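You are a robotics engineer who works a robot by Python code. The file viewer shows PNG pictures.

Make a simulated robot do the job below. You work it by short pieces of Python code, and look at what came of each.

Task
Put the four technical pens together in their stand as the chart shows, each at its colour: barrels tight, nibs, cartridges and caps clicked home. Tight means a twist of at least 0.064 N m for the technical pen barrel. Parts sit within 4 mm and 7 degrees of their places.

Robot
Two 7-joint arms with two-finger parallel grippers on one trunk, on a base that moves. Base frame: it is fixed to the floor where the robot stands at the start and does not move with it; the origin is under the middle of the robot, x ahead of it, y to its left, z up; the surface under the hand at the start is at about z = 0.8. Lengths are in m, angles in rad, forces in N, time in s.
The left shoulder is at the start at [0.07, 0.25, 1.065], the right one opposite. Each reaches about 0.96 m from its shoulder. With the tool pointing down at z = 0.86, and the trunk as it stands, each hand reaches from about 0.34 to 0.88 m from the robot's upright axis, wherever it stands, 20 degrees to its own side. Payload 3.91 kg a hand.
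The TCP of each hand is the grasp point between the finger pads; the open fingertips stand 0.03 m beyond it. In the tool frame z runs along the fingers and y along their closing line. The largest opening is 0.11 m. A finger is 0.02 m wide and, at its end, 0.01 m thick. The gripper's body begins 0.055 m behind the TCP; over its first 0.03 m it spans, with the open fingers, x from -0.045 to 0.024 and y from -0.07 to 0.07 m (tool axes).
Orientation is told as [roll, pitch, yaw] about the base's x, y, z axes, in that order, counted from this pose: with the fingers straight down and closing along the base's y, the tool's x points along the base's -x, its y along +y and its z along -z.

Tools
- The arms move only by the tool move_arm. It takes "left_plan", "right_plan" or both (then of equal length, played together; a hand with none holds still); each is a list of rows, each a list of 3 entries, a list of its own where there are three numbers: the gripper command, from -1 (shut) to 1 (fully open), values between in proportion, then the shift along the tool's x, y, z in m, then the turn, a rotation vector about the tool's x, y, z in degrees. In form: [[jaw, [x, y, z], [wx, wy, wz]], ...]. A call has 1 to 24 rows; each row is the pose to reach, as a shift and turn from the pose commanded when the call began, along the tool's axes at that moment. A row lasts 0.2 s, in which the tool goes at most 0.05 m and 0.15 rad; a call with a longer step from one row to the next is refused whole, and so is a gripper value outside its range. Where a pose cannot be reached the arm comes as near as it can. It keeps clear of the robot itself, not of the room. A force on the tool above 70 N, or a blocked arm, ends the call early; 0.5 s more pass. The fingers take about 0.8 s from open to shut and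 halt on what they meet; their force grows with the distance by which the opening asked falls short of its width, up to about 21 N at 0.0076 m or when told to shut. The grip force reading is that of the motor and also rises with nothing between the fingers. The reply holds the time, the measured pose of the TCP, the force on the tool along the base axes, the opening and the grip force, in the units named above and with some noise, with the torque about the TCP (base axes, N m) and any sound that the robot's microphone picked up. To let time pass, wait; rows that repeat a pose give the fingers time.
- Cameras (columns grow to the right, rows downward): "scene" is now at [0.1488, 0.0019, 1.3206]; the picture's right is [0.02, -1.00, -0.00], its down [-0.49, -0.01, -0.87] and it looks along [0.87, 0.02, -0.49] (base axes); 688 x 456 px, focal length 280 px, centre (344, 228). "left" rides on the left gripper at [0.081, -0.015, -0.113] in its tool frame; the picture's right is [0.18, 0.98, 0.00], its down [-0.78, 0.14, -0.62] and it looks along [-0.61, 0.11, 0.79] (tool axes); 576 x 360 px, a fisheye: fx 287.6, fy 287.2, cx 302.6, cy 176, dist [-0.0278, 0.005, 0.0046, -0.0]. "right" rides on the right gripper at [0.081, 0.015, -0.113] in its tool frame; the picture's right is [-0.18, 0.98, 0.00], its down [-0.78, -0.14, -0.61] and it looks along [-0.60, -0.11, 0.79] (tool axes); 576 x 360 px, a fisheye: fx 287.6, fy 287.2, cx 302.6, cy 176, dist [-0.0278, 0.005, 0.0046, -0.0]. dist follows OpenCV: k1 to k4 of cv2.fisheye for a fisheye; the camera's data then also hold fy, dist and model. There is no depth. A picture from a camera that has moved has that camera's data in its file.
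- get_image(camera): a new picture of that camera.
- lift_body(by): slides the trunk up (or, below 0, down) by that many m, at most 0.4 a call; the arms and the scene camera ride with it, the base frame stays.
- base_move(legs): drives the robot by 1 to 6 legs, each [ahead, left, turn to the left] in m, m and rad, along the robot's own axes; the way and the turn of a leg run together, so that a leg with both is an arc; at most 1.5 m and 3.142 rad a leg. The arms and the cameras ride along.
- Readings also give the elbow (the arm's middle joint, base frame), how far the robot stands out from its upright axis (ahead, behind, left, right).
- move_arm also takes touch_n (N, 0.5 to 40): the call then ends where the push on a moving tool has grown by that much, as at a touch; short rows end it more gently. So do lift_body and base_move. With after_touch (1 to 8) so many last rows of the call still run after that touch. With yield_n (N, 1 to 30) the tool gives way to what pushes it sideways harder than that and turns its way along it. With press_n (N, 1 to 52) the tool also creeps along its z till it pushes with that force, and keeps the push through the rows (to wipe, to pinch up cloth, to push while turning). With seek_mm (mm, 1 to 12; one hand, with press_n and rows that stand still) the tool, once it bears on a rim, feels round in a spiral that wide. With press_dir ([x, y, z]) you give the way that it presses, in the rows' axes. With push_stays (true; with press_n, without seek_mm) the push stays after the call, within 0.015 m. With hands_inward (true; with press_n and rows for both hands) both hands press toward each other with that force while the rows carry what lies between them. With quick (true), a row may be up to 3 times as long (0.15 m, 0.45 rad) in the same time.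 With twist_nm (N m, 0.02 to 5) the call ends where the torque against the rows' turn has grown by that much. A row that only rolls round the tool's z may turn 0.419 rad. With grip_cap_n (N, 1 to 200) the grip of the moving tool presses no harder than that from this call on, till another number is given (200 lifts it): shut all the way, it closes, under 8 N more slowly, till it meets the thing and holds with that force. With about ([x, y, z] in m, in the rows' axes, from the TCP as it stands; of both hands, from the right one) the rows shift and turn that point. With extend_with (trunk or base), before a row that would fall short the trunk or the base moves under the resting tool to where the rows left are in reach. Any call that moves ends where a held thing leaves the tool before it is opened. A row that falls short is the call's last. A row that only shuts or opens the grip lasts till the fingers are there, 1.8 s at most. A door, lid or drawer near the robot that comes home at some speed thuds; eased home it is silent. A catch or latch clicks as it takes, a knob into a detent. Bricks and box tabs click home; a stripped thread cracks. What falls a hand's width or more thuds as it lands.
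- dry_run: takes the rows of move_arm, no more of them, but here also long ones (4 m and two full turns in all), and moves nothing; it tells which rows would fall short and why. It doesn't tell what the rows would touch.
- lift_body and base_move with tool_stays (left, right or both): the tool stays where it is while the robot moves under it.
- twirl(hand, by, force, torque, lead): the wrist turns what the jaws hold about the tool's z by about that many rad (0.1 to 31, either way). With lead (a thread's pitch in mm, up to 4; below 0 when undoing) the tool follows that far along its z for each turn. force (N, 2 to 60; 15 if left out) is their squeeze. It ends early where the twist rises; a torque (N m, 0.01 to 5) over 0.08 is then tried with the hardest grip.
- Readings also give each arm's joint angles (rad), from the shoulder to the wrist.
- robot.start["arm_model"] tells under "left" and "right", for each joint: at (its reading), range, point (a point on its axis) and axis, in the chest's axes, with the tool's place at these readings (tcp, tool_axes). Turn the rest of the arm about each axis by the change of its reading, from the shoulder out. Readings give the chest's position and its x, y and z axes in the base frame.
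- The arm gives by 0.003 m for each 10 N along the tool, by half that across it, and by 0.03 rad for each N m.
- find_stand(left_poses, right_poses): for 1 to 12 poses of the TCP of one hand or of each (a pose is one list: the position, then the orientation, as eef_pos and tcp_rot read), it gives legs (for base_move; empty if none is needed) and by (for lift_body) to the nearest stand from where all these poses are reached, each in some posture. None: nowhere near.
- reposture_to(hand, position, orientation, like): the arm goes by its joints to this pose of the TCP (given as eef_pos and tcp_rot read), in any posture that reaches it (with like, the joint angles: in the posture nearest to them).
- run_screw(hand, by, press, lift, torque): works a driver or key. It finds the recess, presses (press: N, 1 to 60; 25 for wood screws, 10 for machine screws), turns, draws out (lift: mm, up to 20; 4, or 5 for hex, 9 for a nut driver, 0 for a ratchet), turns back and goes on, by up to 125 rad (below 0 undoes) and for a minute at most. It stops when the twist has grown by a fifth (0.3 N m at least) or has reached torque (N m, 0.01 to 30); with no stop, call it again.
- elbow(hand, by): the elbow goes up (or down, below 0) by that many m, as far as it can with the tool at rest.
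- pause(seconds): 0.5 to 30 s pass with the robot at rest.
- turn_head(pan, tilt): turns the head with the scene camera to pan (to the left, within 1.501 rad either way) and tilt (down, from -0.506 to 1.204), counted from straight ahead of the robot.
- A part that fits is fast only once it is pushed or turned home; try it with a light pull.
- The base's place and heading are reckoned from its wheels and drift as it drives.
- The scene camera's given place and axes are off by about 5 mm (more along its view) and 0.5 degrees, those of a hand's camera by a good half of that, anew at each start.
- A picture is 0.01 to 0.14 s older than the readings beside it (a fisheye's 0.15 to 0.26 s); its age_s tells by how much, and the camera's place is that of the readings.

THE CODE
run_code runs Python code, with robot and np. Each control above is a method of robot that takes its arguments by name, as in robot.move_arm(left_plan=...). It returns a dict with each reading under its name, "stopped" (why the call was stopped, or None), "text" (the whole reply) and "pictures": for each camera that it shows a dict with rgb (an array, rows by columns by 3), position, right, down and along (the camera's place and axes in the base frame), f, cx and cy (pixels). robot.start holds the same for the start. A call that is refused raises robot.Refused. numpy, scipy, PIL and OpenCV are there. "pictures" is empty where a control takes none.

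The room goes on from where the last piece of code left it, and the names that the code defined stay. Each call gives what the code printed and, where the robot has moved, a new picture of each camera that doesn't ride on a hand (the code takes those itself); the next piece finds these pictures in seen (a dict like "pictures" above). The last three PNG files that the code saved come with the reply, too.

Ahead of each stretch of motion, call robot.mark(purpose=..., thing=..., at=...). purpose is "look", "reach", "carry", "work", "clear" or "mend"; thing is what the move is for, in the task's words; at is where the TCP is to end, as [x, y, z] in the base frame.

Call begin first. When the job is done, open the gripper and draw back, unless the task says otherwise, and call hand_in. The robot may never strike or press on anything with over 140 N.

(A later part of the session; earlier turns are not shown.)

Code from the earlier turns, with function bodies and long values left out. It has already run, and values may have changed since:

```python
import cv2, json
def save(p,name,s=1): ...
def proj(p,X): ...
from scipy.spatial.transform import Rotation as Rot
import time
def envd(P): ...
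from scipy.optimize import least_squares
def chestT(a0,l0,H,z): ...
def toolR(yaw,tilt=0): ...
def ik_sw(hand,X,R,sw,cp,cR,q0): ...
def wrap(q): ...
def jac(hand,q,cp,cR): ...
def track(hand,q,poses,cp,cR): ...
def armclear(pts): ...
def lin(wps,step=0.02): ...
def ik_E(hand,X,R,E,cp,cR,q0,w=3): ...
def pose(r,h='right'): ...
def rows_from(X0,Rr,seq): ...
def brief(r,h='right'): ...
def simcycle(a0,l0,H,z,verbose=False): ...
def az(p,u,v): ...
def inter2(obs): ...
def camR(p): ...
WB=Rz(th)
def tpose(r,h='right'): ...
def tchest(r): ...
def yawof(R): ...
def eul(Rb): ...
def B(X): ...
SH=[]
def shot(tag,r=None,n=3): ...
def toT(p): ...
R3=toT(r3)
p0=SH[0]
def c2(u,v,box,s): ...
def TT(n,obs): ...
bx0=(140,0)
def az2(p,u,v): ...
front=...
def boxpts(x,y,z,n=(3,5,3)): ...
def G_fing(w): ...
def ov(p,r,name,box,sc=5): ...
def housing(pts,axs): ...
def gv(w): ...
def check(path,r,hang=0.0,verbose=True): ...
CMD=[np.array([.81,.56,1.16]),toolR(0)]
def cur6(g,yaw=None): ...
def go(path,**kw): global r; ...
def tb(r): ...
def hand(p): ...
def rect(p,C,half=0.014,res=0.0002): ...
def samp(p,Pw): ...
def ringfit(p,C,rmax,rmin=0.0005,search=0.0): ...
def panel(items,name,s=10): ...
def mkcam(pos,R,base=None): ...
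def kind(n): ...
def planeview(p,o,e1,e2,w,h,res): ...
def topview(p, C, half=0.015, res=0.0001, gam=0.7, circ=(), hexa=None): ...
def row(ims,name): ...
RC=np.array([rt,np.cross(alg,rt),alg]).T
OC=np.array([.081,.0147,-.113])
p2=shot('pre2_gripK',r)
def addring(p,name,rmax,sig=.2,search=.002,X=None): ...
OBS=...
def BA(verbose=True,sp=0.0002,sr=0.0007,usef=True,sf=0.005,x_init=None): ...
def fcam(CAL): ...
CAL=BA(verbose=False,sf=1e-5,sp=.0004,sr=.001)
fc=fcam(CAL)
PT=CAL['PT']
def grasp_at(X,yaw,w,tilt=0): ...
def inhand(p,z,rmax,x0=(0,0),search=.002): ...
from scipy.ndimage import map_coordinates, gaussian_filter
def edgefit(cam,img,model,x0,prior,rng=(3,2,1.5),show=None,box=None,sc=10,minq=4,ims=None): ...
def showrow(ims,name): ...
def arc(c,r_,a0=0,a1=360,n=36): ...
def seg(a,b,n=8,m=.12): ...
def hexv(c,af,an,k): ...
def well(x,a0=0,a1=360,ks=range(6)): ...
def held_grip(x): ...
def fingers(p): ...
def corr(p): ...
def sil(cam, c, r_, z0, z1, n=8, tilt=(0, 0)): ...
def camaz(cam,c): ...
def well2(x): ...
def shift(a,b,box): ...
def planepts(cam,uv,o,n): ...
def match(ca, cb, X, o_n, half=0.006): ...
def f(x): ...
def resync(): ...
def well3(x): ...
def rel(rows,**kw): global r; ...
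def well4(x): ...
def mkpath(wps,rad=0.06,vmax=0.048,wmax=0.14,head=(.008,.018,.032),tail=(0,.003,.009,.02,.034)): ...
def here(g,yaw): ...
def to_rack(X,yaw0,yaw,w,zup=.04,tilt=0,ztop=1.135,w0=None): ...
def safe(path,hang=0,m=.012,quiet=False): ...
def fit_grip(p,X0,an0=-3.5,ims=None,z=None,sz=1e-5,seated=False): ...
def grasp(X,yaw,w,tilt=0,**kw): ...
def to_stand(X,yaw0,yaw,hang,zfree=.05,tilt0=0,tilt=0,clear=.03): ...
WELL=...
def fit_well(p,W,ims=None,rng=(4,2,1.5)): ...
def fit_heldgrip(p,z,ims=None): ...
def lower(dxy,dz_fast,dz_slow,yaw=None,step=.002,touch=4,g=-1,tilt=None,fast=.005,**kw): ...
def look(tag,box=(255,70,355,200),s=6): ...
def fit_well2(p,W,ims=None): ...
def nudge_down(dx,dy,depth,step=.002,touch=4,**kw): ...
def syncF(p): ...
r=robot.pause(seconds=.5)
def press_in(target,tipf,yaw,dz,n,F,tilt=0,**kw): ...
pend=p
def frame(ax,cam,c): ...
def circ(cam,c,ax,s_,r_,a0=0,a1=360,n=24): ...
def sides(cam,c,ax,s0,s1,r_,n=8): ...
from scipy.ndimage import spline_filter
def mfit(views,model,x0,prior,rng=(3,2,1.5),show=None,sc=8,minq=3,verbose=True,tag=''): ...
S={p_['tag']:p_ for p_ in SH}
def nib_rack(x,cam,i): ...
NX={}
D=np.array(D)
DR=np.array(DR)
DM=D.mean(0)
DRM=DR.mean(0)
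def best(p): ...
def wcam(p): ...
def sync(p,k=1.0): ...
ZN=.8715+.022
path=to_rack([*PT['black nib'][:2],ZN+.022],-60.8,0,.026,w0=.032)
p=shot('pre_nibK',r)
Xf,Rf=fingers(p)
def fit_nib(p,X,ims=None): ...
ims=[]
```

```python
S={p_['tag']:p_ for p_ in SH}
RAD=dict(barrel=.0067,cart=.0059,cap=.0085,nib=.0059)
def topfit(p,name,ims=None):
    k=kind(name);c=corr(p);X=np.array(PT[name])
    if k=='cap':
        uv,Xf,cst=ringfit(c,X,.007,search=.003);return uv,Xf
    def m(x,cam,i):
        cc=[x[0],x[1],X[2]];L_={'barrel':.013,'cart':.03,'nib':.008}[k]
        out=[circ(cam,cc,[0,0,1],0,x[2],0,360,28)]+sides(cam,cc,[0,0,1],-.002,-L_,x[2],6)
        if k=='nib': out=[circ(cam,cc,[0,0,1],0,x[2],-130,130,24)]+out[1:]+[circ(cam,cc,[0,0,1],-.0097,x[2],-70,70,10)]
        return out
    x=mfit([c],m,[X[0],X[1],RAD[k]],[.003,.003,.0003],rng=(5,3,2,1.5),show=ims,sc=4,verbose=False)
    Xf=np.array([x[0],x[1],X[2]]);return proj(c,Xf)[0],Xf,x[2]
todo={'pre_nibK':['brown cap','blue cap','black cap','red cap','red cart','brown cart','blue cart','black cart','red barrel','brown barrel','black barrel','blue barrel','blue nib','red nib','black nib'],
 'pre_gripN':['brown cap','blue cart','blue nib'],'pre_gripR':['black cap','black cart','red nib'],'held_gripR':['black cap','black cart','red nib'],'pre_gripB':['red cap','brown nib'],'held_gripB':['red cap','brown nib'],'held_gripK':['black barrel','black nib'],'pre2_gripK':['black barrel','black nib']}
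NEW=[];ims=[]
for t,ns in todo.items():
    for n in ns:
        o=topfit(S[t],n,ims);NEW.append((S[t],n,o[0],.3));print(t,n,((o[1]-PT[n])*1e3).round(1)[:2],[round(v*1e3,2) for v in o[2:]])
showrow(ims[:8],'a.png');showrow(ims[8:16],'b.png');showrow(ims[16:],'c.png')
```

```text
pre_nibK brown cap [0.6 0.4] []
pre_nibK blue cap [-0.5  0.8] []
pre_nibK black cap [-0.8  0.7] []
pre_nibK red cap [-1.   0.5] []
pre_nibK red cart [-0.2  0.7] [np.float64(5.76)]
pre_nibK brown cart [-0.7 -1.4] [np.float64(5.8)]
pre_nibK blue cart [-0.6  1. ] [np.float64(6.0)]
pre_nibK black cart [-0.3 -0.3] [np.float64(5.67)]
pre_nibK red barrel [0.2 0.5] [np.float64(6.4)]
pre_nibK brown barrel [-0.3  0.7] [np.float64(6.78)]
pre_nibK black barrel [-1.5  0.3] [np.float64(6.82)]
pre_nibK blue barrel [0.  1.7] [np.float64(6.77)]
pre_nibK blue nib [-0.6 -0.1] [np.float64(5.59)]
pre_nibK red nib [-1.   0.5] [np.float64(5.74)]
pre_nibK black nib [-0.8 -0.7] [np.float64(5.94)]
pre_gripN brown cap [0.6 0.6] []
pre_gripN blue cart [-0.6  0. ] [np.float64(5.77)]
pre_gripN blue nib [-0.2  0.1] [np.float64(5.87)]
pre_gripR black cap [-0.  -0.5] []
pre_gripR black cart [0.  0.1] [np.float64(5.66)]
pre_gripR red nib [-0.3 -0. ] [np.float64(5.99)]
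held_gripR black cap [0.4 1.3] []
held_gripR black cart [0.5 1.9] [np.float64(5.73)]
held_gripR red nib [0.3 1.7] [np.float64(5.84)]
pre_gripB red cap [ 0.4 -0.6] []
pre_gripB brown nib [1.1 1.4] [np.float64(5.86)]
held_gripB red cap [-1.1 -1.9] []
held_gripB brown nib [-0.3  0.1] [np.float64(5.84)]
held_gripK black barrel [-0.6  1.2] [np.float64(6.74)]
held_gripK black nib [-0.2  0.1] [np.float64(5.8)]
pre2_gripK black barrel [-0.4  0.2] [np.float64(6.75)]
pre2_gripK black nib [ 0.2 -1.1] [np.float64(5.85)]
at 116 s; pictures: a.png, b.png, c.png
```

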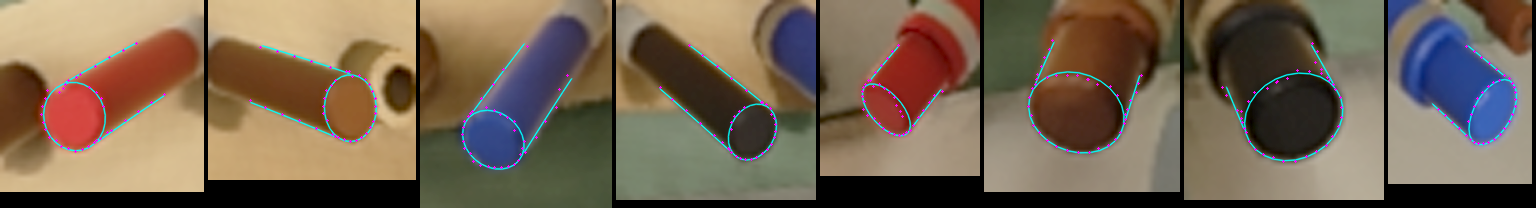

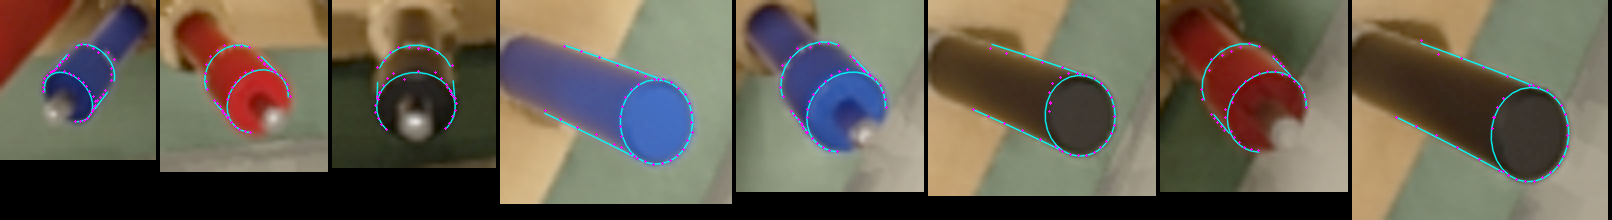

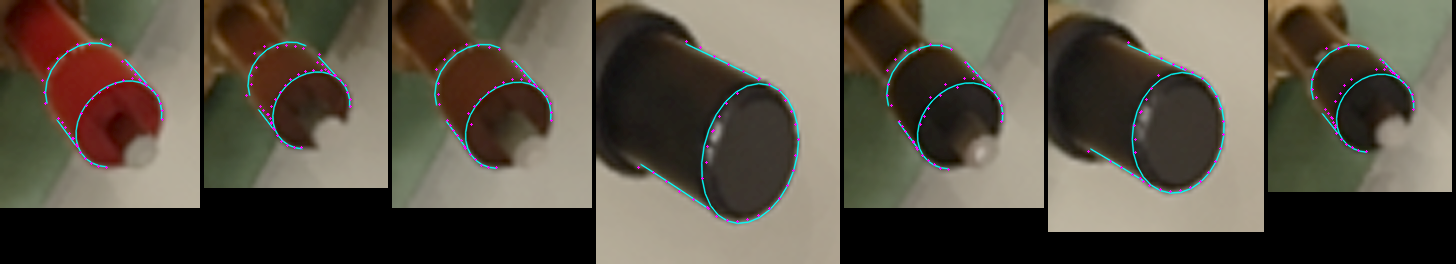

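```python
OBS_old=list(OBS);CAL_old=CAL
OBS[:]=[o for o in OBS if kind(o[1])!='nib' and not(o[0] is p2 and o[1]=='black barrel')]+NEW
for t,n in(('pre_gripN','brown grip'),('pre_gripB','blue grip'),('pre_gripR','red grip')):
    x_=fit_grip(S[t],PT[n]);OBS.append((S[t],n,proj(corr(S[t]),x_[:3])[0],.25))
for n in('red grip','black cap','blue grip','red cap'): OBS.append((p0,n,ringfit(corr(p0),PT[n],.006,search=.002)[0],.3))
OBS.append((p0,'brown cart',c2(*front['brown cart'],bx0,5),.5))
t0=time.time();CAL2=BA(sf=1e-5,sp=.0006,sr=.0015);print(time.time()-t0)
print(fcam(CAL2)['position'],fc['position'],Rot.from_matrix(camR(fcam(CAL2))@camR(fc).T).as_rotvec())
for k,v in CAL2['PT'].items(): print(k,v.round(4),((v-PT[k])*1e3).round(1))
```

```text
grip [0.7995 0.3482 0.8524 0.0067 0.0045 0.0065] angle 0.4 err 0.20 101
grip [ 0.8205  0.7157  0.8524 -0.0225  0.0044  0.0066] angle -1.3 err 0.20 101
grip [ 0.8125  0.577   0.8524 -0.0513  0.0044  0.0065] angle -2.9 err 0.29 99
cost 42.5 dt mm [ 1.73 -0.96  1.23] +- [0.62 0.6  1.4 ] dr deg [-0.57 -0.06 -0.22] +- [0.09 0.1  0.1 ] fing [-0.45  0.65 -0.15] ff [ 1.1   0.64 -1.15 -1.23  0.14  0.28] fs -0.0000 +- 0.0000
finger res 0.52 {'barrel': 0.902, 'cap': 0.8472, 'cart': 0.8614, 'grip': 0.8526, 'nib': 0.8717, 'rack': 0.8075}
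  over 21 rms 0.26 max 0.85 [-0.16  0.14 -1.36] [ 0.2  0.3 -0.5]
  R3 9 rms 0.30 max 0.57 [0.07 0.31 0.3 ] [ 0.9 -0.6  0.5]
  pre_gripK 8 rms 0.19 max 0.37 [1.35 0.71 1.66] [-0.3 -0.7  6.2]
  pre2_gripK 6 rms 0.10 max 0.26 [-0.15  0.03 -0.28] [ 0.2  0.2 -0.1]
  held_gripK 3 rms 0.05 max 0.09 [-0.14 -0.93  0.11] [ 0.  -0.1 -0.1]
  pre_nibK 15 rms 0.11 max 0.38 [-0.23 -0.22  0.05] [-0.4  0.5 -0.9]
  pre_gripN 4 rms 0.10 max 0.18 [ 0.06  0.09 -0.1 ] [ 0.3 -0.2 -0.9]
  pre_gripR 4 rms 0.04 max 0.07 [-0.05  0.41  0.11] [ 0.3 -0.1 -0.2]
  held_gripR 3 rms 0.03 max 0.06 [-0.42 -1.35 -0.14] [-0.1  0.1 -0.2]
  pre_gripB 3 rms 0.04 max 0.07 [-0.63 -0.42 -0.06] [-0.   0.1 -0.1]
  held_gripB 2 rms 0.05 max 0.07 [ 0.8   0.84 -0.06] [-0. -0.  0.]
4.069477319717407
[ 0.08164562  0.01321182 -0.11059213] [ 0.08202307  0.01327354 -0.11045404] [-0.00032946  0.00242063 -0.00006109]
black barrel [0.8694 0.5734 0.902 ] [-1.4 -0.8  0.5]
black cap [0.8143 0.6226 0.8472] [-0.6 -0.6  1. ]
black cart [0.8742 0.665  0.8614] [ 0.6 -0.2 -1.3]
black grip [0.8069 0.485  0.8526] [-0.1 -0.2  0.1]
black nib [0.8672 0.5276 0.8717] [-0.7 -1.7  0.2]
blue barrel [0.8773 0.7117 0.902 ] [-0.  -0.3  0.6]
blue cap [0.8093 0.5308 0.8471] [-0.3 -0.   1. ]
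blue cart [0.8615 0.4364 0.8615] [ 0.1 -0.6 -1.3]
blue grip [0.8195 0.7147 0.8526] [-0.4 -1.2  0.2]
blue nib [0.8594 0.3906 0.8717] [-0.6 -0.7  0.2]
brown barrel [0.8643 0.4817 0.9019] [-0.2  0.   0.5]
brown cap [0.8015 0.3937 0.8471] [0.3 0.2 0.9]
brown cart [0.8166 0.6683 0.8614] [-0.1 -1.1 -1.3]
brown grip [0.799  0.3478 0.8526] [ 0.7 -0.4  0.2]
brown nib [0.8797 0.7575 0.8717] [-0.   0.2  0.2]
chartTR [0.703  0.3968 1.0617] [ 0.7 -0.2 -0. ]
chartfoot [0.7445 0.3975 0.8017] [-0.1 -0.7 -0.8]
rackBL [0.9002 0.7785 0.8075] [-0.2 -0.5 -0.3]
rackFR [0.7773 0.3301 0.8075] [ 0.4 -0.6 -0.3]
red barrel [0.8571 0.3447 0.902 ] [0.  0.3 0.5]
red cap [0.8217 0.7607 0.8472] [-0.8 -1.6  1. ]
red cart [0.8043 0.4396 0.8615] [ 0.1 -1.1 -1.3]
red grip [0.812  0.5767 0.8526] [ 0.  -0.6  0.2]
red nib [0.872  0.6194 0.8716] [-0.7 -0.4  0.1]
tableBL [0.9251 0.8569 0.8038] [-0.1 -0.4 -0.7]
at 116 s; pictures: none, as the robot has not moved
```

```python
CAL=CAL2;fc=fcam(CAL);PT=CAL['PT'];KZ=CAL['KZ']
D=np.array([fingers(p_)[1].T@(tpose(p_['r'])[0]-fingers(p_)[0]) for p_ in SH if p_['r'] is not None]);DM=D.mean(0);print(DM,D[-1])
DR=np.array([Rot.from_matrix(fingers(p_)[1].T@tpose(p_['r'])[1]).as_rotvec() for p_ in SH if p_['r'] is not None]);DRM=DR.mean(0)
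corr=wcam
def sync(p,k=1.0,kr=.6):
    X,R=best(p);F=WB.T@np.array(p['r']['right_wrist_force'])
    if np.linalg.norm(F)>2: X=X-F*[.00015,.00015,.0003]
    CMD[0]=CMD[0]+k*(X-CMD[0]);CMD[1]=CMD[1]@Rot.from_rotvec(kr*Rot.from_matrix(CMD[1].T@R).as_rotvec()).as_matrix()
for k,ts in dict(black=['pre_wellK_b','in_wellK'],brown=['in_wellN','in2_wellN','in3_wellN'],blue=['pre_wellB','in2_wellB'],red=['pre_wellR','in_wellR']).items():
    WELL[k]=np.mean([(fit_well if t.startswith('pre') else fit_well2)(S[t],[*WELL[k][:2],.8485]) for t in ts],0)
print(WELL)
def fit_nib(p,X,ims=None):
    return mfit([wcam(p)],nib_rack,[X[0],X[1],KZ['nib'],0,0,.0059,.0098,.0041,.0023,.0063],[.003,.003,1e-5,.02,.03,.0001,.0003,.0002,.0001,.0003],rng=(6,3,2,1.5),show=ims,sc=10)
x=fit_nib(p,PT['black nib']);sync(p)
grasp([x[0],x[1],KZ['nib']+.0225],0,.026)
ph_=shot('held_nibK',r);zt=best(ph_)[0][2]-KZ['nib'];print('zt',zt,best(ph_)[0].round(4));panel([(ph_,(265,70,345,180))],'a.png',8)
```

```text
[ 0.00029745 -0.0010702   0.00037014] [0.00090213 0.00062516 0.00060348]
well [0.488  0.7037 0.8485 0.8131 0.0149] err 0.21 77
well [0.4883 0.7033 0.8485 0.8125 0.0148] err 0.17 48
well [0.4875 0.6377 0.8485 0.8119 0.0148] err 0.16 49
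well [0.4877 0.637  0.8485 0.8121 0.0149] err 0.17 50
well [0.4879 0.6374 0.8485 0.812  0.0148] err 0.20 50
well [0.4862 0.5718 0.8485 0.8124 0.015 ] err 0.26 70
well [0.4872 0.5715 0.8485 0.8125 0.0149] err 0.28 51
well [0.4858 0.5061 0.8485 0.8123 0.0149] err 0.24 67
well [0.4854 0.5065 0.8485 0.812  0.0148] err 0.28 50
{'black': array([0.4881184 , 0.70348696, 0.84849987]), 'brown': array([0.4876829 , 0.63735872, 0.84850018]), 'blue': array([0.48668131, 0.57165278, 0.84850004]), 'red': array([0.485628  , 0.50627561, 0.84850008])}
 [867.08 528.74 871.67 -15.01  -9.1    5.93   9.48   4.21   2.17   6.36] +- [ 0.08  0.05  0.01 13.14  4.49  0.05  0.26  0.08  0.06  0.22] err 0.31 67
t 117.9 stop None pos [0.8672 0.528  0.8939] yaw -0.0 z-ax [ 0.001 -0.003] F [ 0.2 -0.3 -0.3] T [-0.   -0.04  0.04] w 0.0103 gf 21.2 q [1.115, 1.126, -1.812, 1.365, -1.655, 0.897, -2.012] el [0.724 0.278 1.32 ] cz 1.4055
zt 0.02292197910235716 [0.867  0.529  0.8946]
at 118 s; pictures: scene, a.png
```

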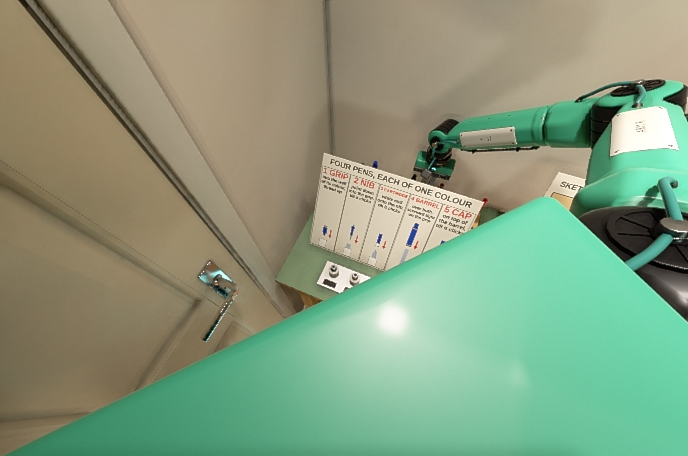

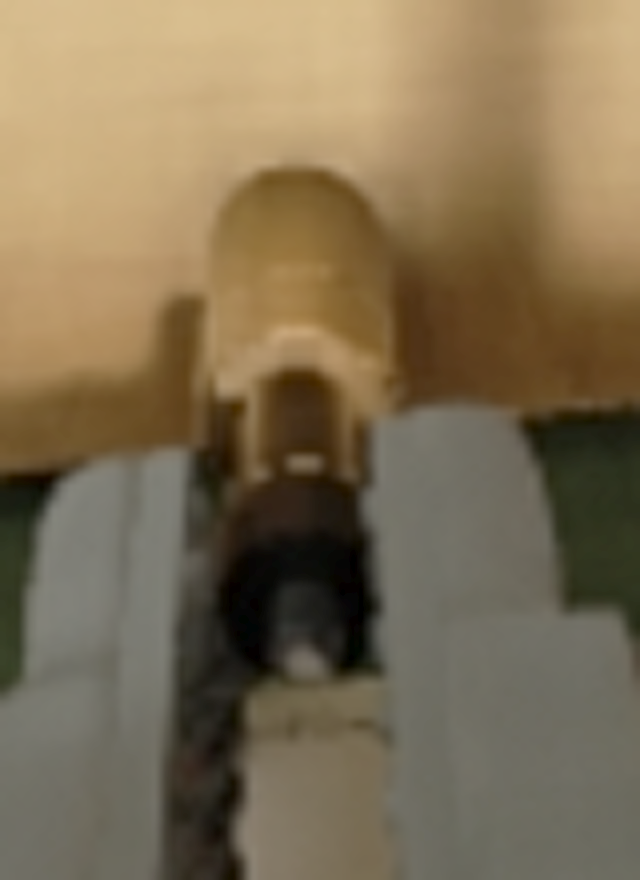

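```python
GZ=.8703
Xt=np.r_[WELL['black'][:2],GZ+.008+zt+.064]
path=to_stand(Xt,0,-60.5,.087,zfree=.065,clear=.025)
robot.mark(purpose="carry",thing="black nib",at=B([*WELL['black'][:2],GZ+.033]))
go(safe(path,.087))
p=shot('pre_nibinK',r);save(p,'right.png',2);panel([(p,(270,60,340,170))],'a.png',9);print(best(p)[0].round(4),best(p)[1][:2,2].round(4),Xt)
```

```text
22 rows {'body': (0.028, 'wall'), 'cam': (0.051, 'chart'), 'wrist': (0.024, 'wall'), 'tip': (0.034, 'chart'), 'arm': (0.051, 'wall')} err 0.0002 qend [ 1.13  0.7  -1.81  2.07 -2.14  1.3   0.25] el [0.72  0.436 1.265] dq/row 0.26
t 123.1 stop None pos [0.4855 0.7043 0.9645] yaw -60.4 z-ax [-0.001 -0.004] F [ 0.2 -0.7  0.8] T [ 0.01 -0.01 -0.01] w 0.0103 gf 20.9 q [1.107, 0.703, -1.796, 2.084, -2.152, 1.318, 0.246] el [0.718 0.433 1.258] cz 1.4054
[0.4869 0.7041 0.9655] [ 0.0006 -0.005 ] [0.4881184  0.70348696 0.96522198]
at 123 s; pictures: scene, right.png, a.png
```

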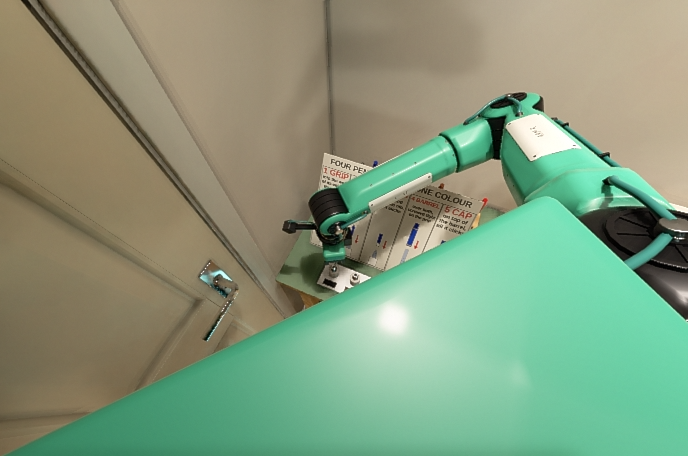

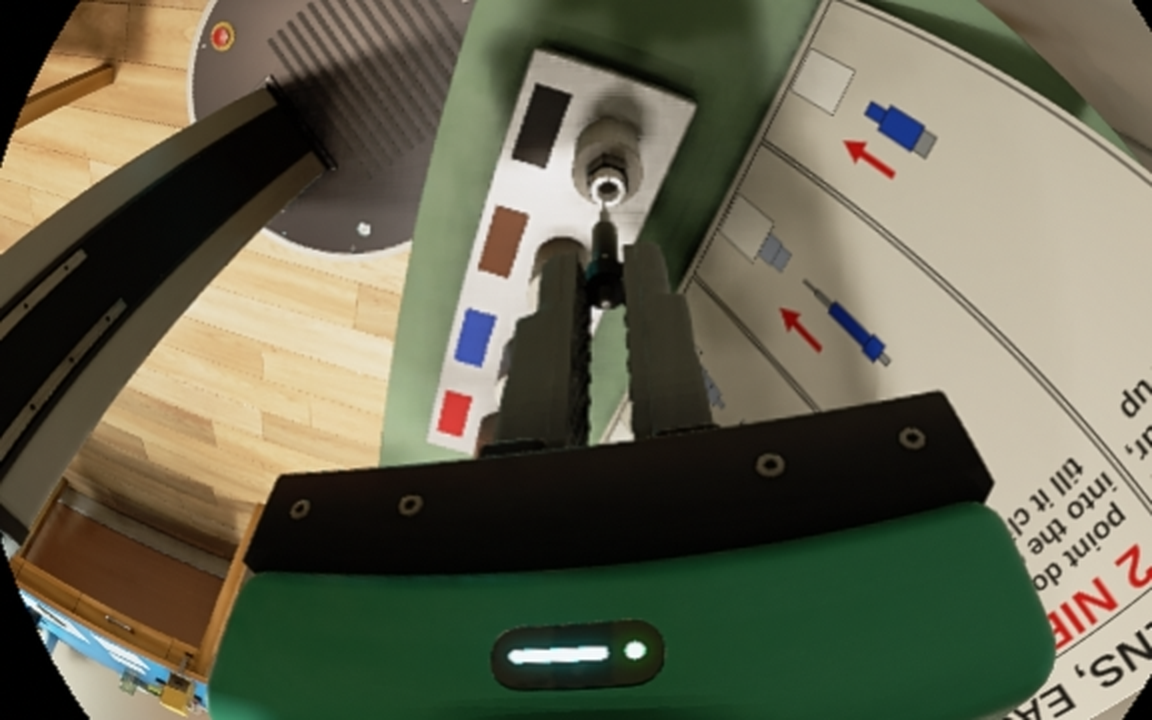

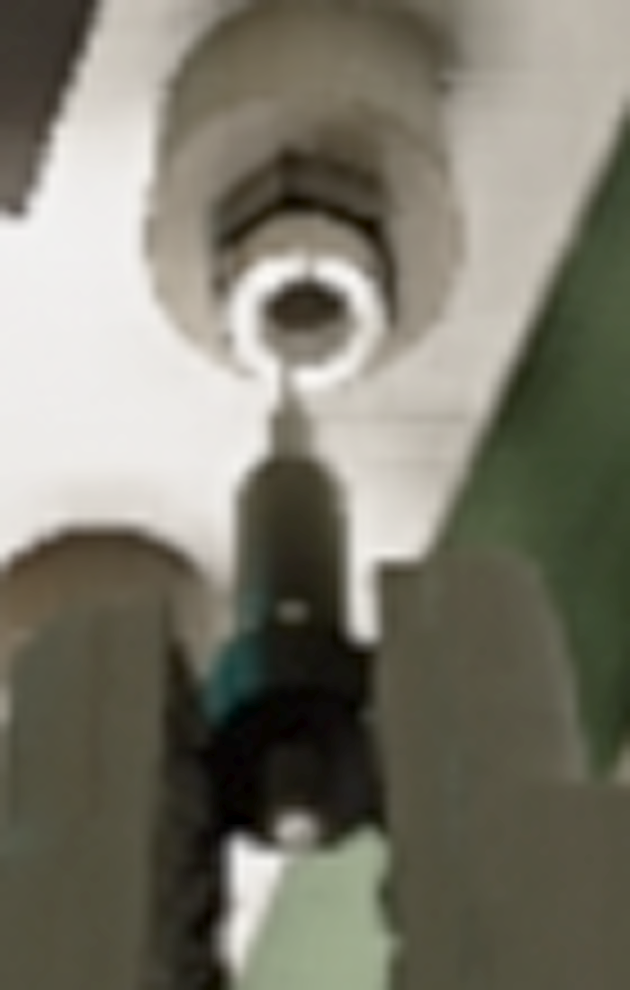

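```python
def hcam(p):
    c=dict(fc);c['rgb']=p['rgb'];return c
def held_nib(zt):
    def m(x,cam,i):
        c=[x[0],x[1],zt];ax=[x[2],x[3],1];hb=x[4];rb=x[5]
        return [circ(cam,c,ax,0,.0059,125,235,12),circ(cam,c,ax,-.0063,.0021,0,360,10),circ(cam,c,ax,.0098,.0059,-65,65,10),circ(cam,c,ax,hb,rb,-80,-35,4),circ(cam,c,ax,hb,rb,35,80,4),circ(cam,c,ax,hb+.013,.002,-80,80,6)]+sides(cam,c,ax,.018,hb-.001,rb,12)+sides(cam,c,ax,hb+.008,hb+.012,.002,4)
    return m
def fit_heldnib(p,zt,ims=None):
    return mfit([hcam(p)],held_nib(zt),[0,0,0,0,.0402,.004],[.002,.0005,.04,.02,.0003,.0002],rng=(5,3,2,1.5),show=ims,sc=10,tag='nib')
def fit_bore(p,X,ims=None,far=True):
    c=wcam(p)
    def m(x,cam,i):
        cc=[x[0],x[1],GZ];ax=[0,0,1]
        return [circ(cam,cc,ax,0,x[2],-140,140,24),circ(cam,cc,ax,0,x[3],-140,140,24),circ(cam,cc,ax,-.009,.0065,-60,60,10)]
    x=mfit([c],m,[X[0],X[1],.0043,.0066],[.002,.002,.0004,.0004],rng=(4,2,1.5),show=ims,sc=10,tag='bore');return np.array([x[0],x[1],GZ])
ims=[];xn=fit_heldnib(p,zt,ims);Gm=fit_bore(p,WELL['black'],ims);showrow(ims,'a.png')
def nibpt(xn,zt,s_): return np.array([xn[0]+xn[2]*s_,xn[1]+xn[3]*s_,zt+s_])
X,R=best(p);print('tip',X+R@nibpt(xn,zt,.064),'body end',X+R@nibpt(xn,zt,.04),'collar',X+R@nibpt(xn,zt,0),Gm)
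```

```text
nib [  0.01  -0.14 -25.53  -5.46  40.16   4.04] +- [0.06 0.08 4.3  2.44 0.29 0.04] err 0.17 69
bore [487.99 704.69   4.1    6.35] +- [0.05 0.05 0.05 0.06] err 0.13 57
tip [0.48731534 0.70203492 0.87863303] body end [0.48711337 0.70275167 0.90262965] collar [0.48677674 0.70394626 0.94262403] [0.4879881 0.7046905 0.8703   ]
at 123 s; pictures: a.png
```

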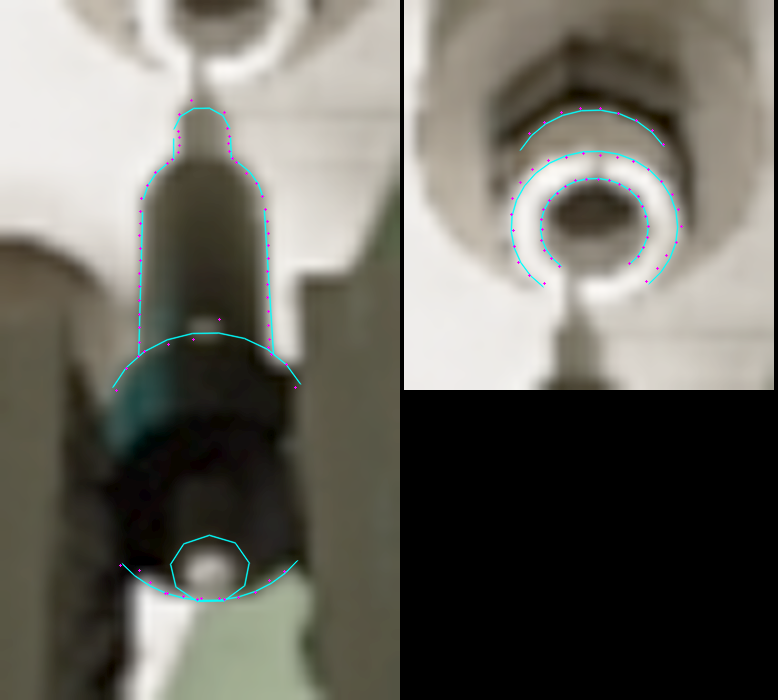

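```python
def align(R,axf,k=1.0):
    """smallest turn of the tool that sets the held axis upright"""
    a=R@np.array(axf,float);a/=np.linalg.norm(a);v=np.cross(a,[0,0,-1.]);return Rot.from_rotvec(k*v).as_matrix()@R
def press2(target,ptf,axf,dz,n,F,nd=4,**kw):
    R1=align(CMD[1],axf);X1=np.array(target)-R1@ptf;X1[2]=CMD[0][2]
    seq=[(-1,X1-[0,0,dz*min(1,(k+.4)/nd)],R1) for k in range(n)]
    d=CMD[1].T@[0,0,-1.]
    out=rel(rows_from(CMD[0],CMD[1],seq),press_n=F,press_dir=[float(v) for v in d],**kw);CMD[0]=seq[-1][1];CMD[1]=R1;return out
sync(p,kr=1)
robot.mark(purpose="work",thing="black nib into its grip till it clicks",at=B([*WELL['black'][:2],GZ+.033]))
press2(Gm,nibpt(xn,zt,.04),[xn[2]*.7,xn[3]*.7,1],.026,16,12)
def look(tag,box=(255,80,355,190),s=7):
    p=shot(tag,r);panel([(p,box)],'a.png',s);X,R=best(p);print('fingers',X.round(4),R[:2,2].round(4),'yaw %.1f'%yawof(R));return p
p=look('nibinK');X,R=best(p);print('collar bottom',X+R@nibpt(xn,zt,.0098))
```

```text
t 126.5 stop None pos [0.4878 0.7047 0.901 ] yaw -60.2 z-ax [-0.007  0.021] F [ 1.2 -1.2 13.7] T [-0.11  0.03 -0.01] w 0.0102 gf 20.8 q [1.005, 0.674, -1.824, 1.955, -2.258, 1.204, 0.215] el [0.705 0.433 1.227] cz 1.4062
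fingers [0.489  0.7056 0.9019] [-0.0051  0.021 ] yaw -60.3
collar bottom [0.48879258 0.70594016 0.86919818]
at 127 s; pictures: scene, a.png
```

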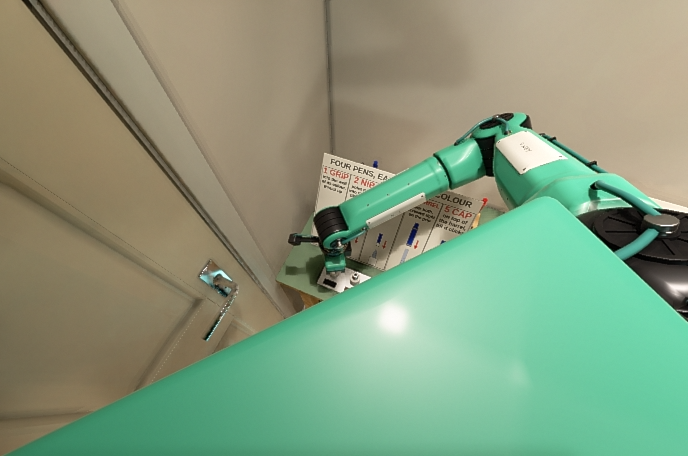

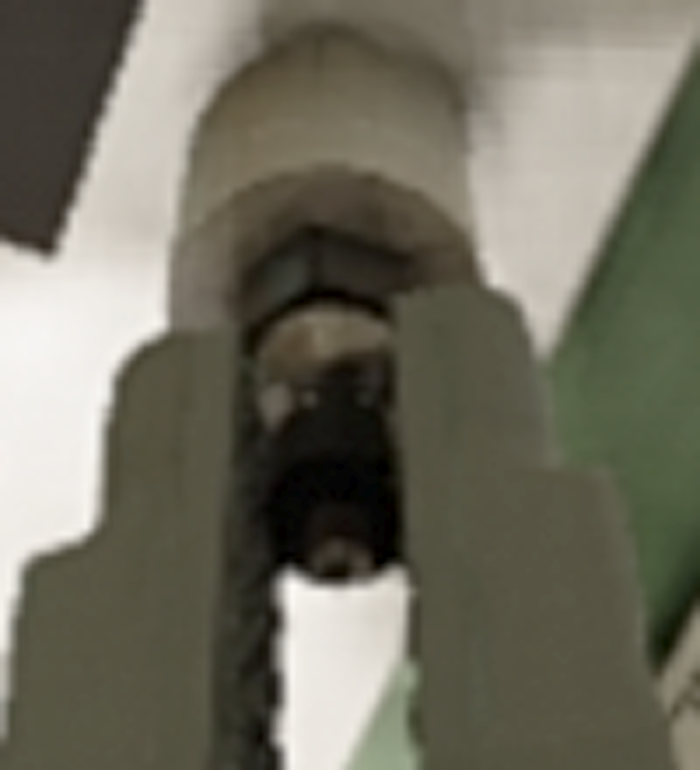

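```python
print(r['text'])
panel([(SH[-2],(280,115,325,175)),(p,(280,115,325,175))],'a.png',14)
ims=[];c=wcam(p)
def m(x,cam,i):
    cc=[x[0],x[1],GZ];ax=[0,0,1];h=x[2]
    return [circ(cam,cc,ax,-.009,.0065,-60,60,10),circ(cam,[x[0],x[1],.8485],ax,0,.0148,-60,60,16),circ(cam,cc,ax,h,.0059,130,230,12),circ(cam,cc,ax,h+.0063,.0021,0,360,10)]
for h0 in(.012,.016):
    mfit([c],m,[.4885,.705,h0],[.002,.002,.005],rng=(5,3,2,1.5),show=ims,sc=10)
showrow(ims,'b.png')
```

```text
clock: 126.5
left_eef_pos: [0.4096, 0.6821, 0.6648]
left_tcp_rot: [0.001, -0.003, 0.281]
left_wrist_force: [-0.3, -0.6, -0.6]
left_mean force: [-0.01, 0.17, -0.07]
left_torque: [0.03, 0.0, -0.05]
left_gripper_width: 0.1102
left_grip_force: 0.1
left_joint angles: [-0.618, 0.415, -0.344, 1.635, 0.143, -0.915, 0.435]
left_elbow: [0.1265, 0.721, 1.0947]
right_eef_pos: [0.7853, 0.3432, 0.901]
right_tcp_rot: [0.004, 0.022, -1.604]
right_wrist_force: [0.4, -1.6, 13.7]
right_mean force: [-0.3, -0.92, 6.64]
right_torque: [-0.08, 0.08, -0.01]
right_gripper_width: 0.0102
right_grip_force: 20.8
right_joint angles: [1.005, 0.674, -1.824, 1.955, -2.258, 1.204, 0.215]
right_elbow: [0.8277, -0.0019, 1.2266]
right joints allow a turn about the tool's z of: [3.491, -3.665]
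trunk travel left (down, up): [-0.844, 0.096]
robot x, y, heading: [0.3612, 0.3702, 0.284]
stands out: [0.458, 0.29, 0.485, 0.56]
chest position: [0.3652, 0.3688, 1.4062]
chest axes: [[0.9605, 0.2784, -0.0008], [-0.2784, 0.9605, -0.0002], [0.0008, 0.0004, 1.0]]
head pan, tilt: [-0.45, 1.051]
 [489.56 704.09  14.44] +- [0.07 0.07 0.13] err 0.29 46
 [489.56 704.08  14.46] +- [0.07 0.07 0.13] err 0.29 46
at 127 s; pictures: a.png, b.png
```

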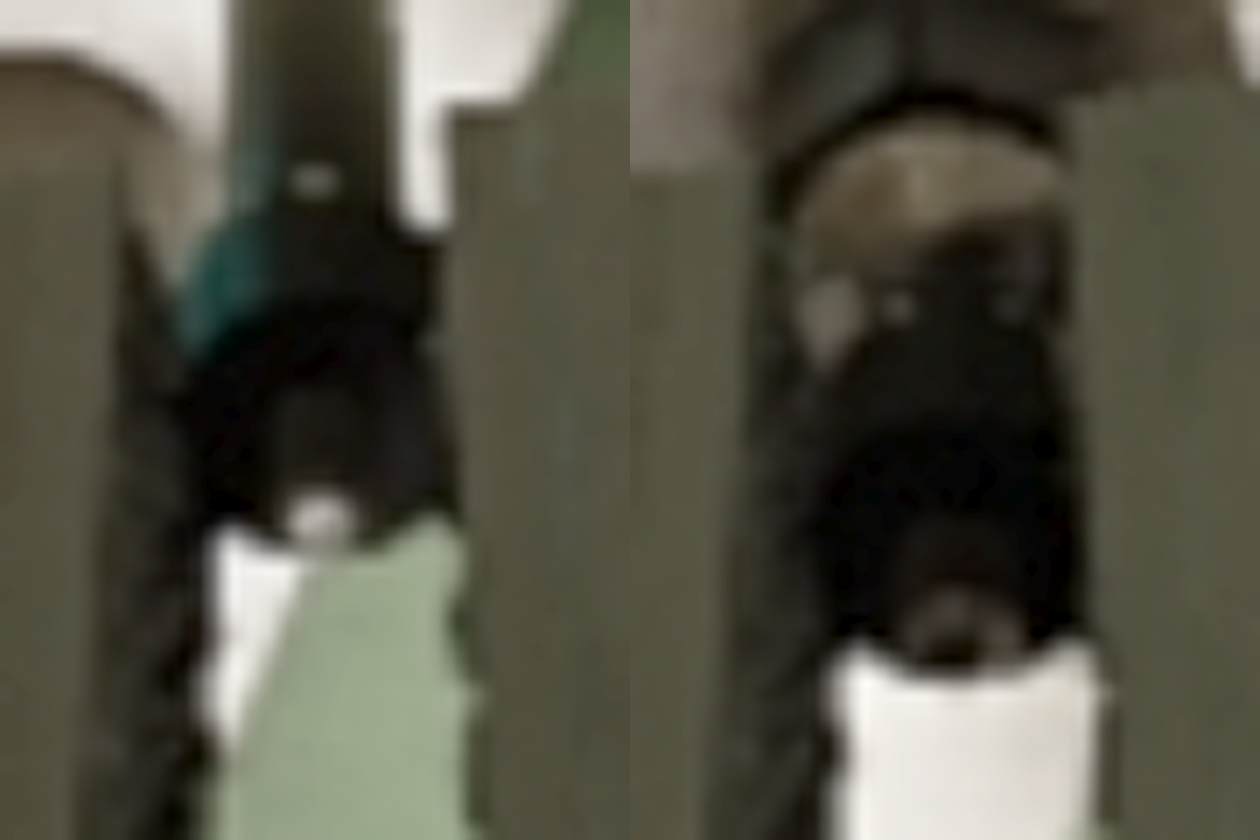

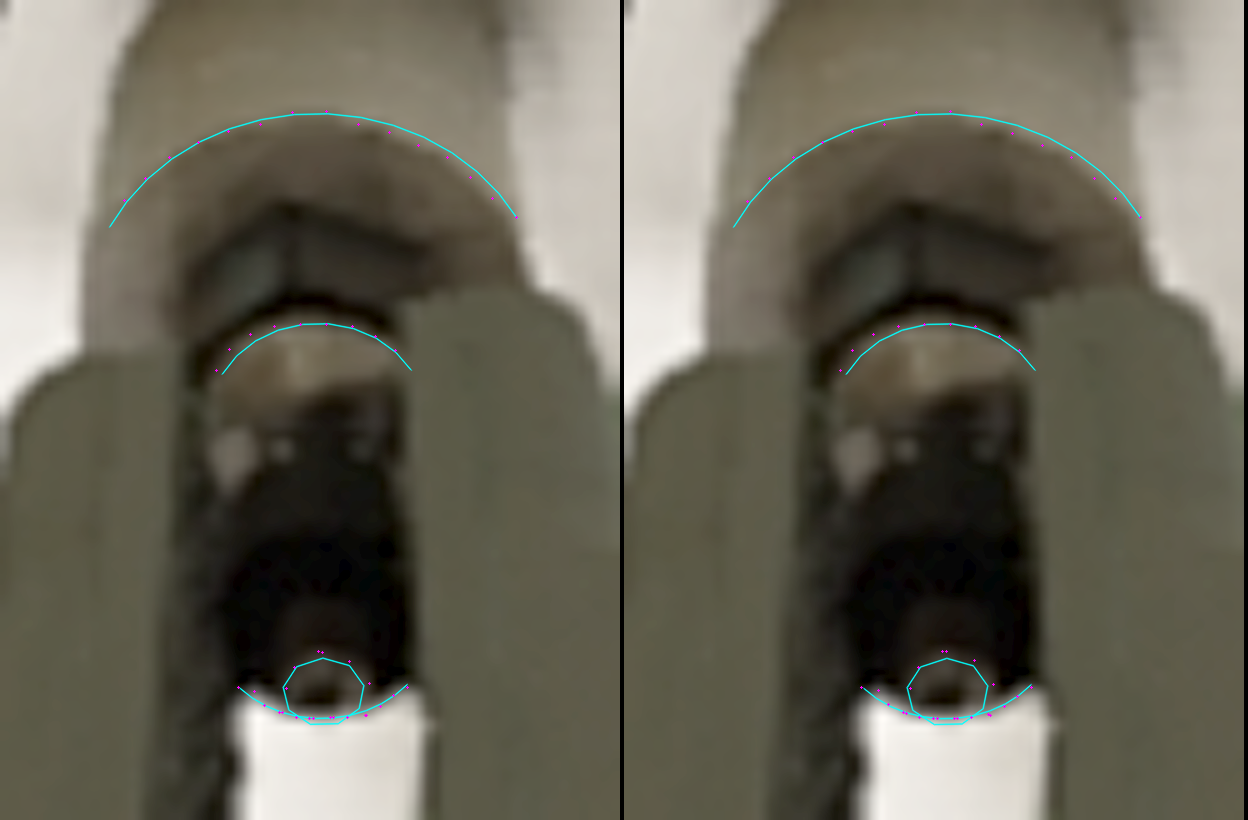

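```python
sync(p,kr=1);X,R=best(p)
robot.mark(purpose="mend",thing="black nib, grip anew",at=B([.4893,.7045,.9075]))
X1=np.array([.4893,.7045,.9075])
seq=[(-1,X,CMD[1]),(gv(.019),X,CMD[1]),(gv(.019),(X+X1)/2,toolR(-60.3)),(gv(.019),X1,toolR(-60.3)),(-1,X1,toolR(-60.3))]
rel(rows_from(CMD[0],CMD[1],seq));CMD[0]=X1;CMD[1]=toolR(-60.3)
p=look('nibinK2')
def nib_height(p,W,h0=.012,ims=None):
    def m(x,cam,i):
        cc=[x[0],x[1],GZ];ax=[0,0,1];h=x[2]
        return [circ(cam,cc,ax,-.009,.0065,-60,60,10),circ(cam,[x[0],x[1],.8485],ax,0,.0148,-60,60,16),circ(cam,cc,ax,h,.0059,130,230,12),circ(cam,cc,ax,h+.0063,.0021,0,360,10)]
    return mfit([wcam(p)],m,[W[0],W[1],h0],[.002,.002,.005],rng=(5,3,2,1.5),show=ims,sc=10,tag='height')
ims=[];nib_height(p,WELL['black'],.014,ims);showrow(ims,'b.png')
```

```text
t 128.2 stop None pos [0.4883 0.7033 0.9061] yaw -60.3 z-ax [-0.003  0.004] F [ 0.2 -0.3 -0.1] T [ 0.02 -0.03 -0.03] w 0.0103 gf 21.2 q [1.016, 0.674, -1.82, 1.963, -2.238, 1.229, 0.211] el [0.708 0.433 1.229] cz 1.4053
fingers [0.4891 0.7039 0.9064] [-0.0014  0.0036] yaw -60.3
height [488.57 704.15  10.33] +- [0.09 0.08 0.16] err 0.39 39
at 128 s; pictures: scene, a.png, b.png
```

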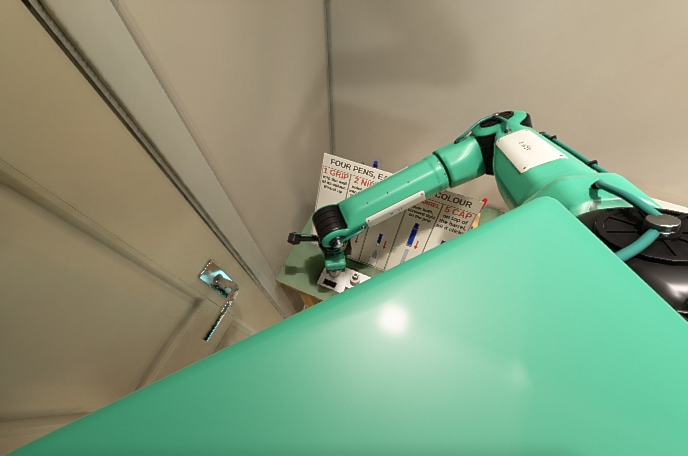

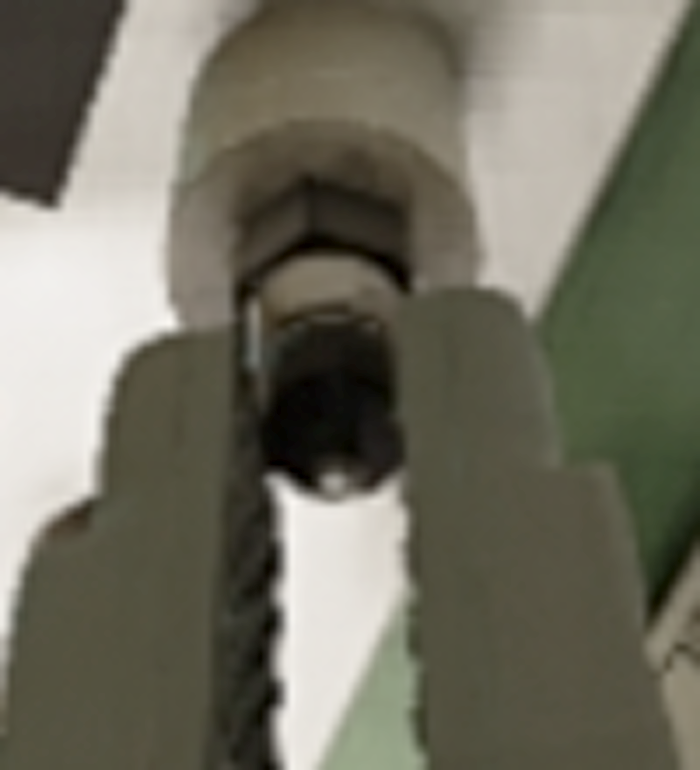

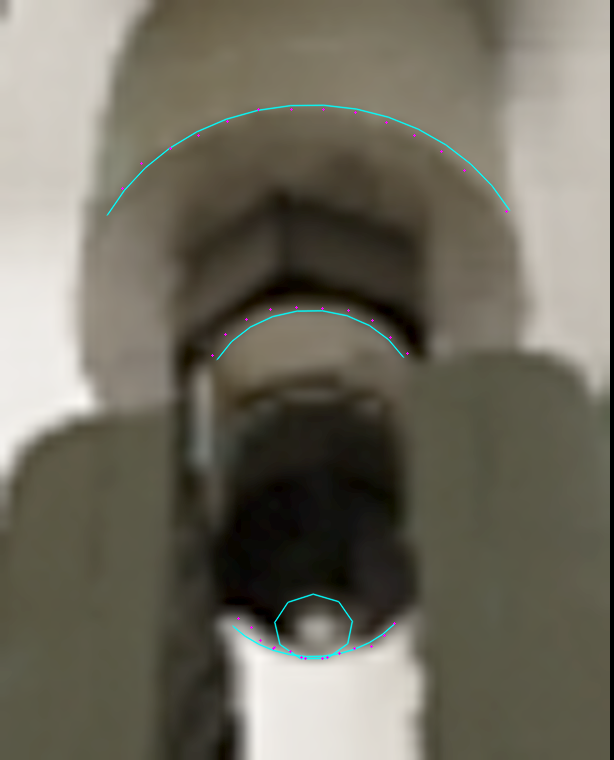

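```python
robot.mark(purpose="work",thing="black nib into its grip till it clicks",at=B([.4893,.7045,.904]))
rel([[-1,[0,0,0],[0,0,0]]]*6,press_n=12)
p=look('nibinK3');ims=[];nib_height(p,WELL['black'],.010,ims);showrow(ims,'b.png')
```

```text
t 129.6 stop None pos [0.4876 0.7033 0.9049] yaw -60.3 z-ax [-0.002  0.006] F [ 0.5 -2.6 13. ] T [-0.05  0.04 -0.01] w 0.0102 gf 20.9 q [1.012, 0.672, -1.82, 1.96, -2.239, 1.227, 0.209] el [0.705 0.435 1.229] cz 1.4049
   >> heard: snap
fingers [0.4885 0.7036 0.9047] [-0.0015  0.0038] yaw -60.3
height [488.1  703.57   8.25] +- [0.08 0.07 0.15] err 0.19 37
at 130 s; pictures: scene, a.png, b.png
```

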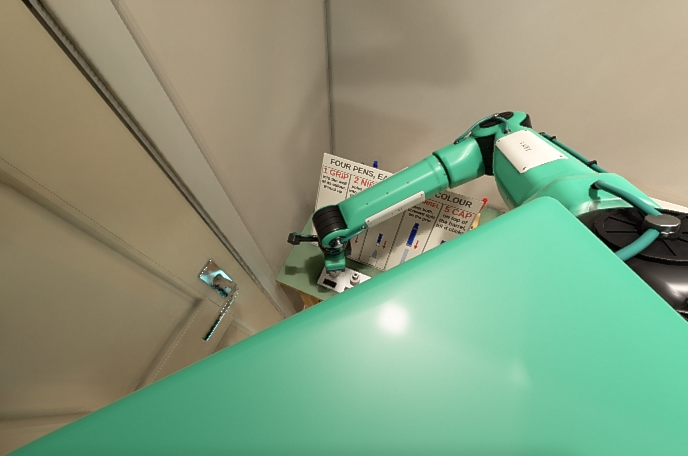

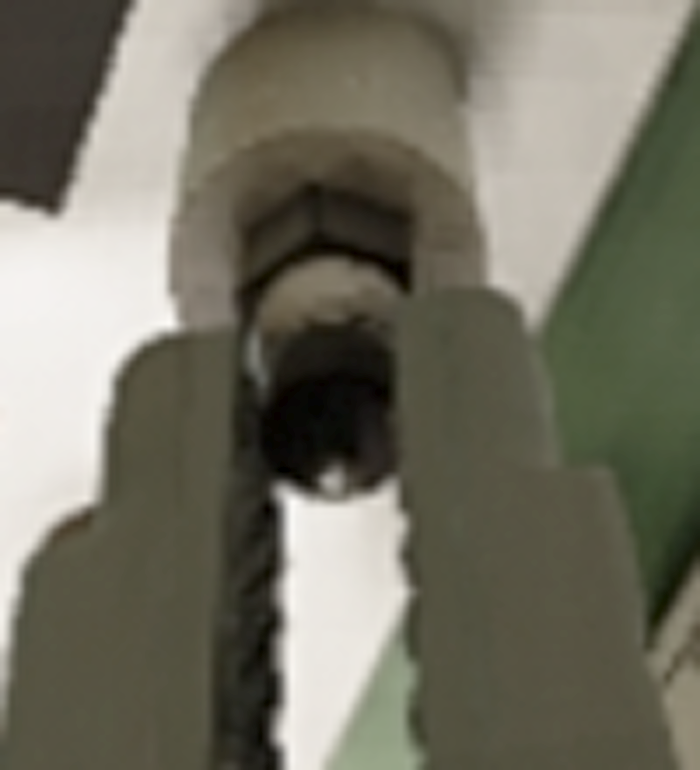

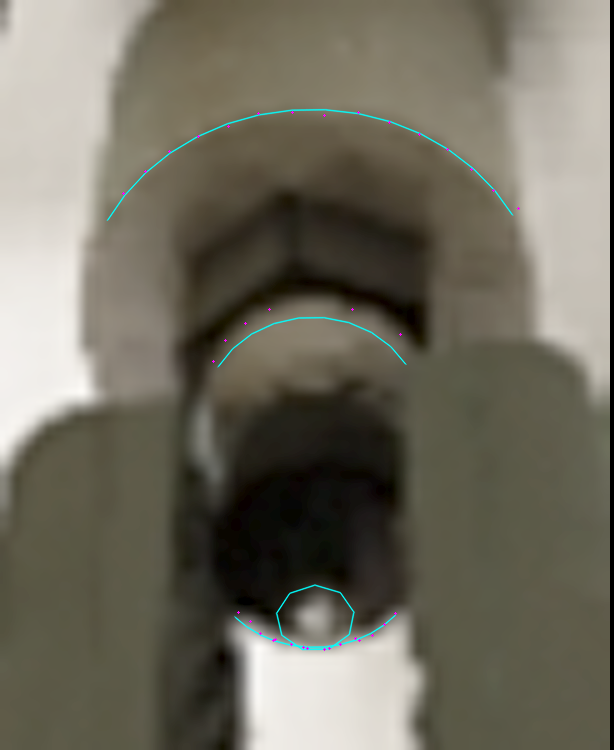

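```python
pend=p
def bacam(p):
    Xh,Rh=hand(p);d=CAL['ds'][p['tag']];Rh=Rot.from_rotvec(d[3:]).as_matrix()@Rh
    return mkcam(Xh+d[:3]+Rh@(OC+CAL['dt']),Rh@Rot.from_rotvec(CAL['dr']).as_matrix()@RC,p)
def darkline(p,pts,n):
    g=cv2.GaussianBlur(p['rgb'].astype(np.float32).mean(-1),(0,0),.8);out=[]
    for u in pts:
        d=np.arange(-6,6,.1);P_=np.array(u)+d[:,None]*np.array(n);v=map_coordinates(g,[P_[:,1],P_[:,0]],order=3);out.append(P_[v.argmin()])
    return out
a_=darkline(p0,[(500,103),(520,119),(545,141),(565,159)],(-.65,.76));b_=darkline(R3,[(284,180),(283.5,195),(283,215)],(1,0))
print(np.round(a_,1),np.round(b_,1))
for u in a_: print(inter2([az2(bacam(p0),*u),az2(bacam(R3),*b_[1])]))
for u in b_: print(inter2([az2(bacam(p0),*a_[2]),az2(bacam(R3),*u)]))
sync(pend,kr=1)
path=to_rack([*PT['brown nib'][:2],KZ['nib']+.0245+.02],-60.3,0,.026,w0=.028)
safe(path,m=0);
path=to_rack([*PT['brown nib'][:2],KZ['nib']+.0245+.02],-60.3,0,.026,w0=.028,tilt=-2)
safe(path,m=0);print(toolR(0,-2)[:,2])
```

```text
[[502.2 100.4]
 [522.  116.7]
 [546.5 139.3]
 [565.8 158. ]] [[284.1 180. ]
 [283.  195. ]
 [281.7 215. ]]
[0.93235832 0.89823322]
[0.93226013 0.8981706 ]
[0.93309328 0.89870187]
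[0.93230777 0.89820098]
[0.93350821 0.89936486]
[0.93309328 0.89870187]
[0.93293452 0.8984482 ]
21 rows {'body': (0.015, 'wall'), 'cam': (0.061, 'chart'), 'wrist': (0.012, 'wall'), 'tip': (0.036, 'chart'), 'arm': (0.042, 'wall')} err 0.0002 qend [ 1.17  0.62 -1.67  0.87 -1.61  1.11 -2.03] el [0.715 0.47  1.273] dq/row 0.25
21 rows {'body': (0.017, 'wall'), 'cam': (0.057, 'chart'), 'wrist': (0.018, 'wall'), 'tip': (0.036, 'chart'), 'arm': (0.047, 'wall')} err 0.0002 qend [ 1.17  0.63 -1.68  0.91 -1.65  1.09 -1.99] el [0.717 0.467 1.275] dq/row 0.25
[ 0.0348995   0.         -0.99939083]
at 130 s; pictures: none, as the robot has not moved
```

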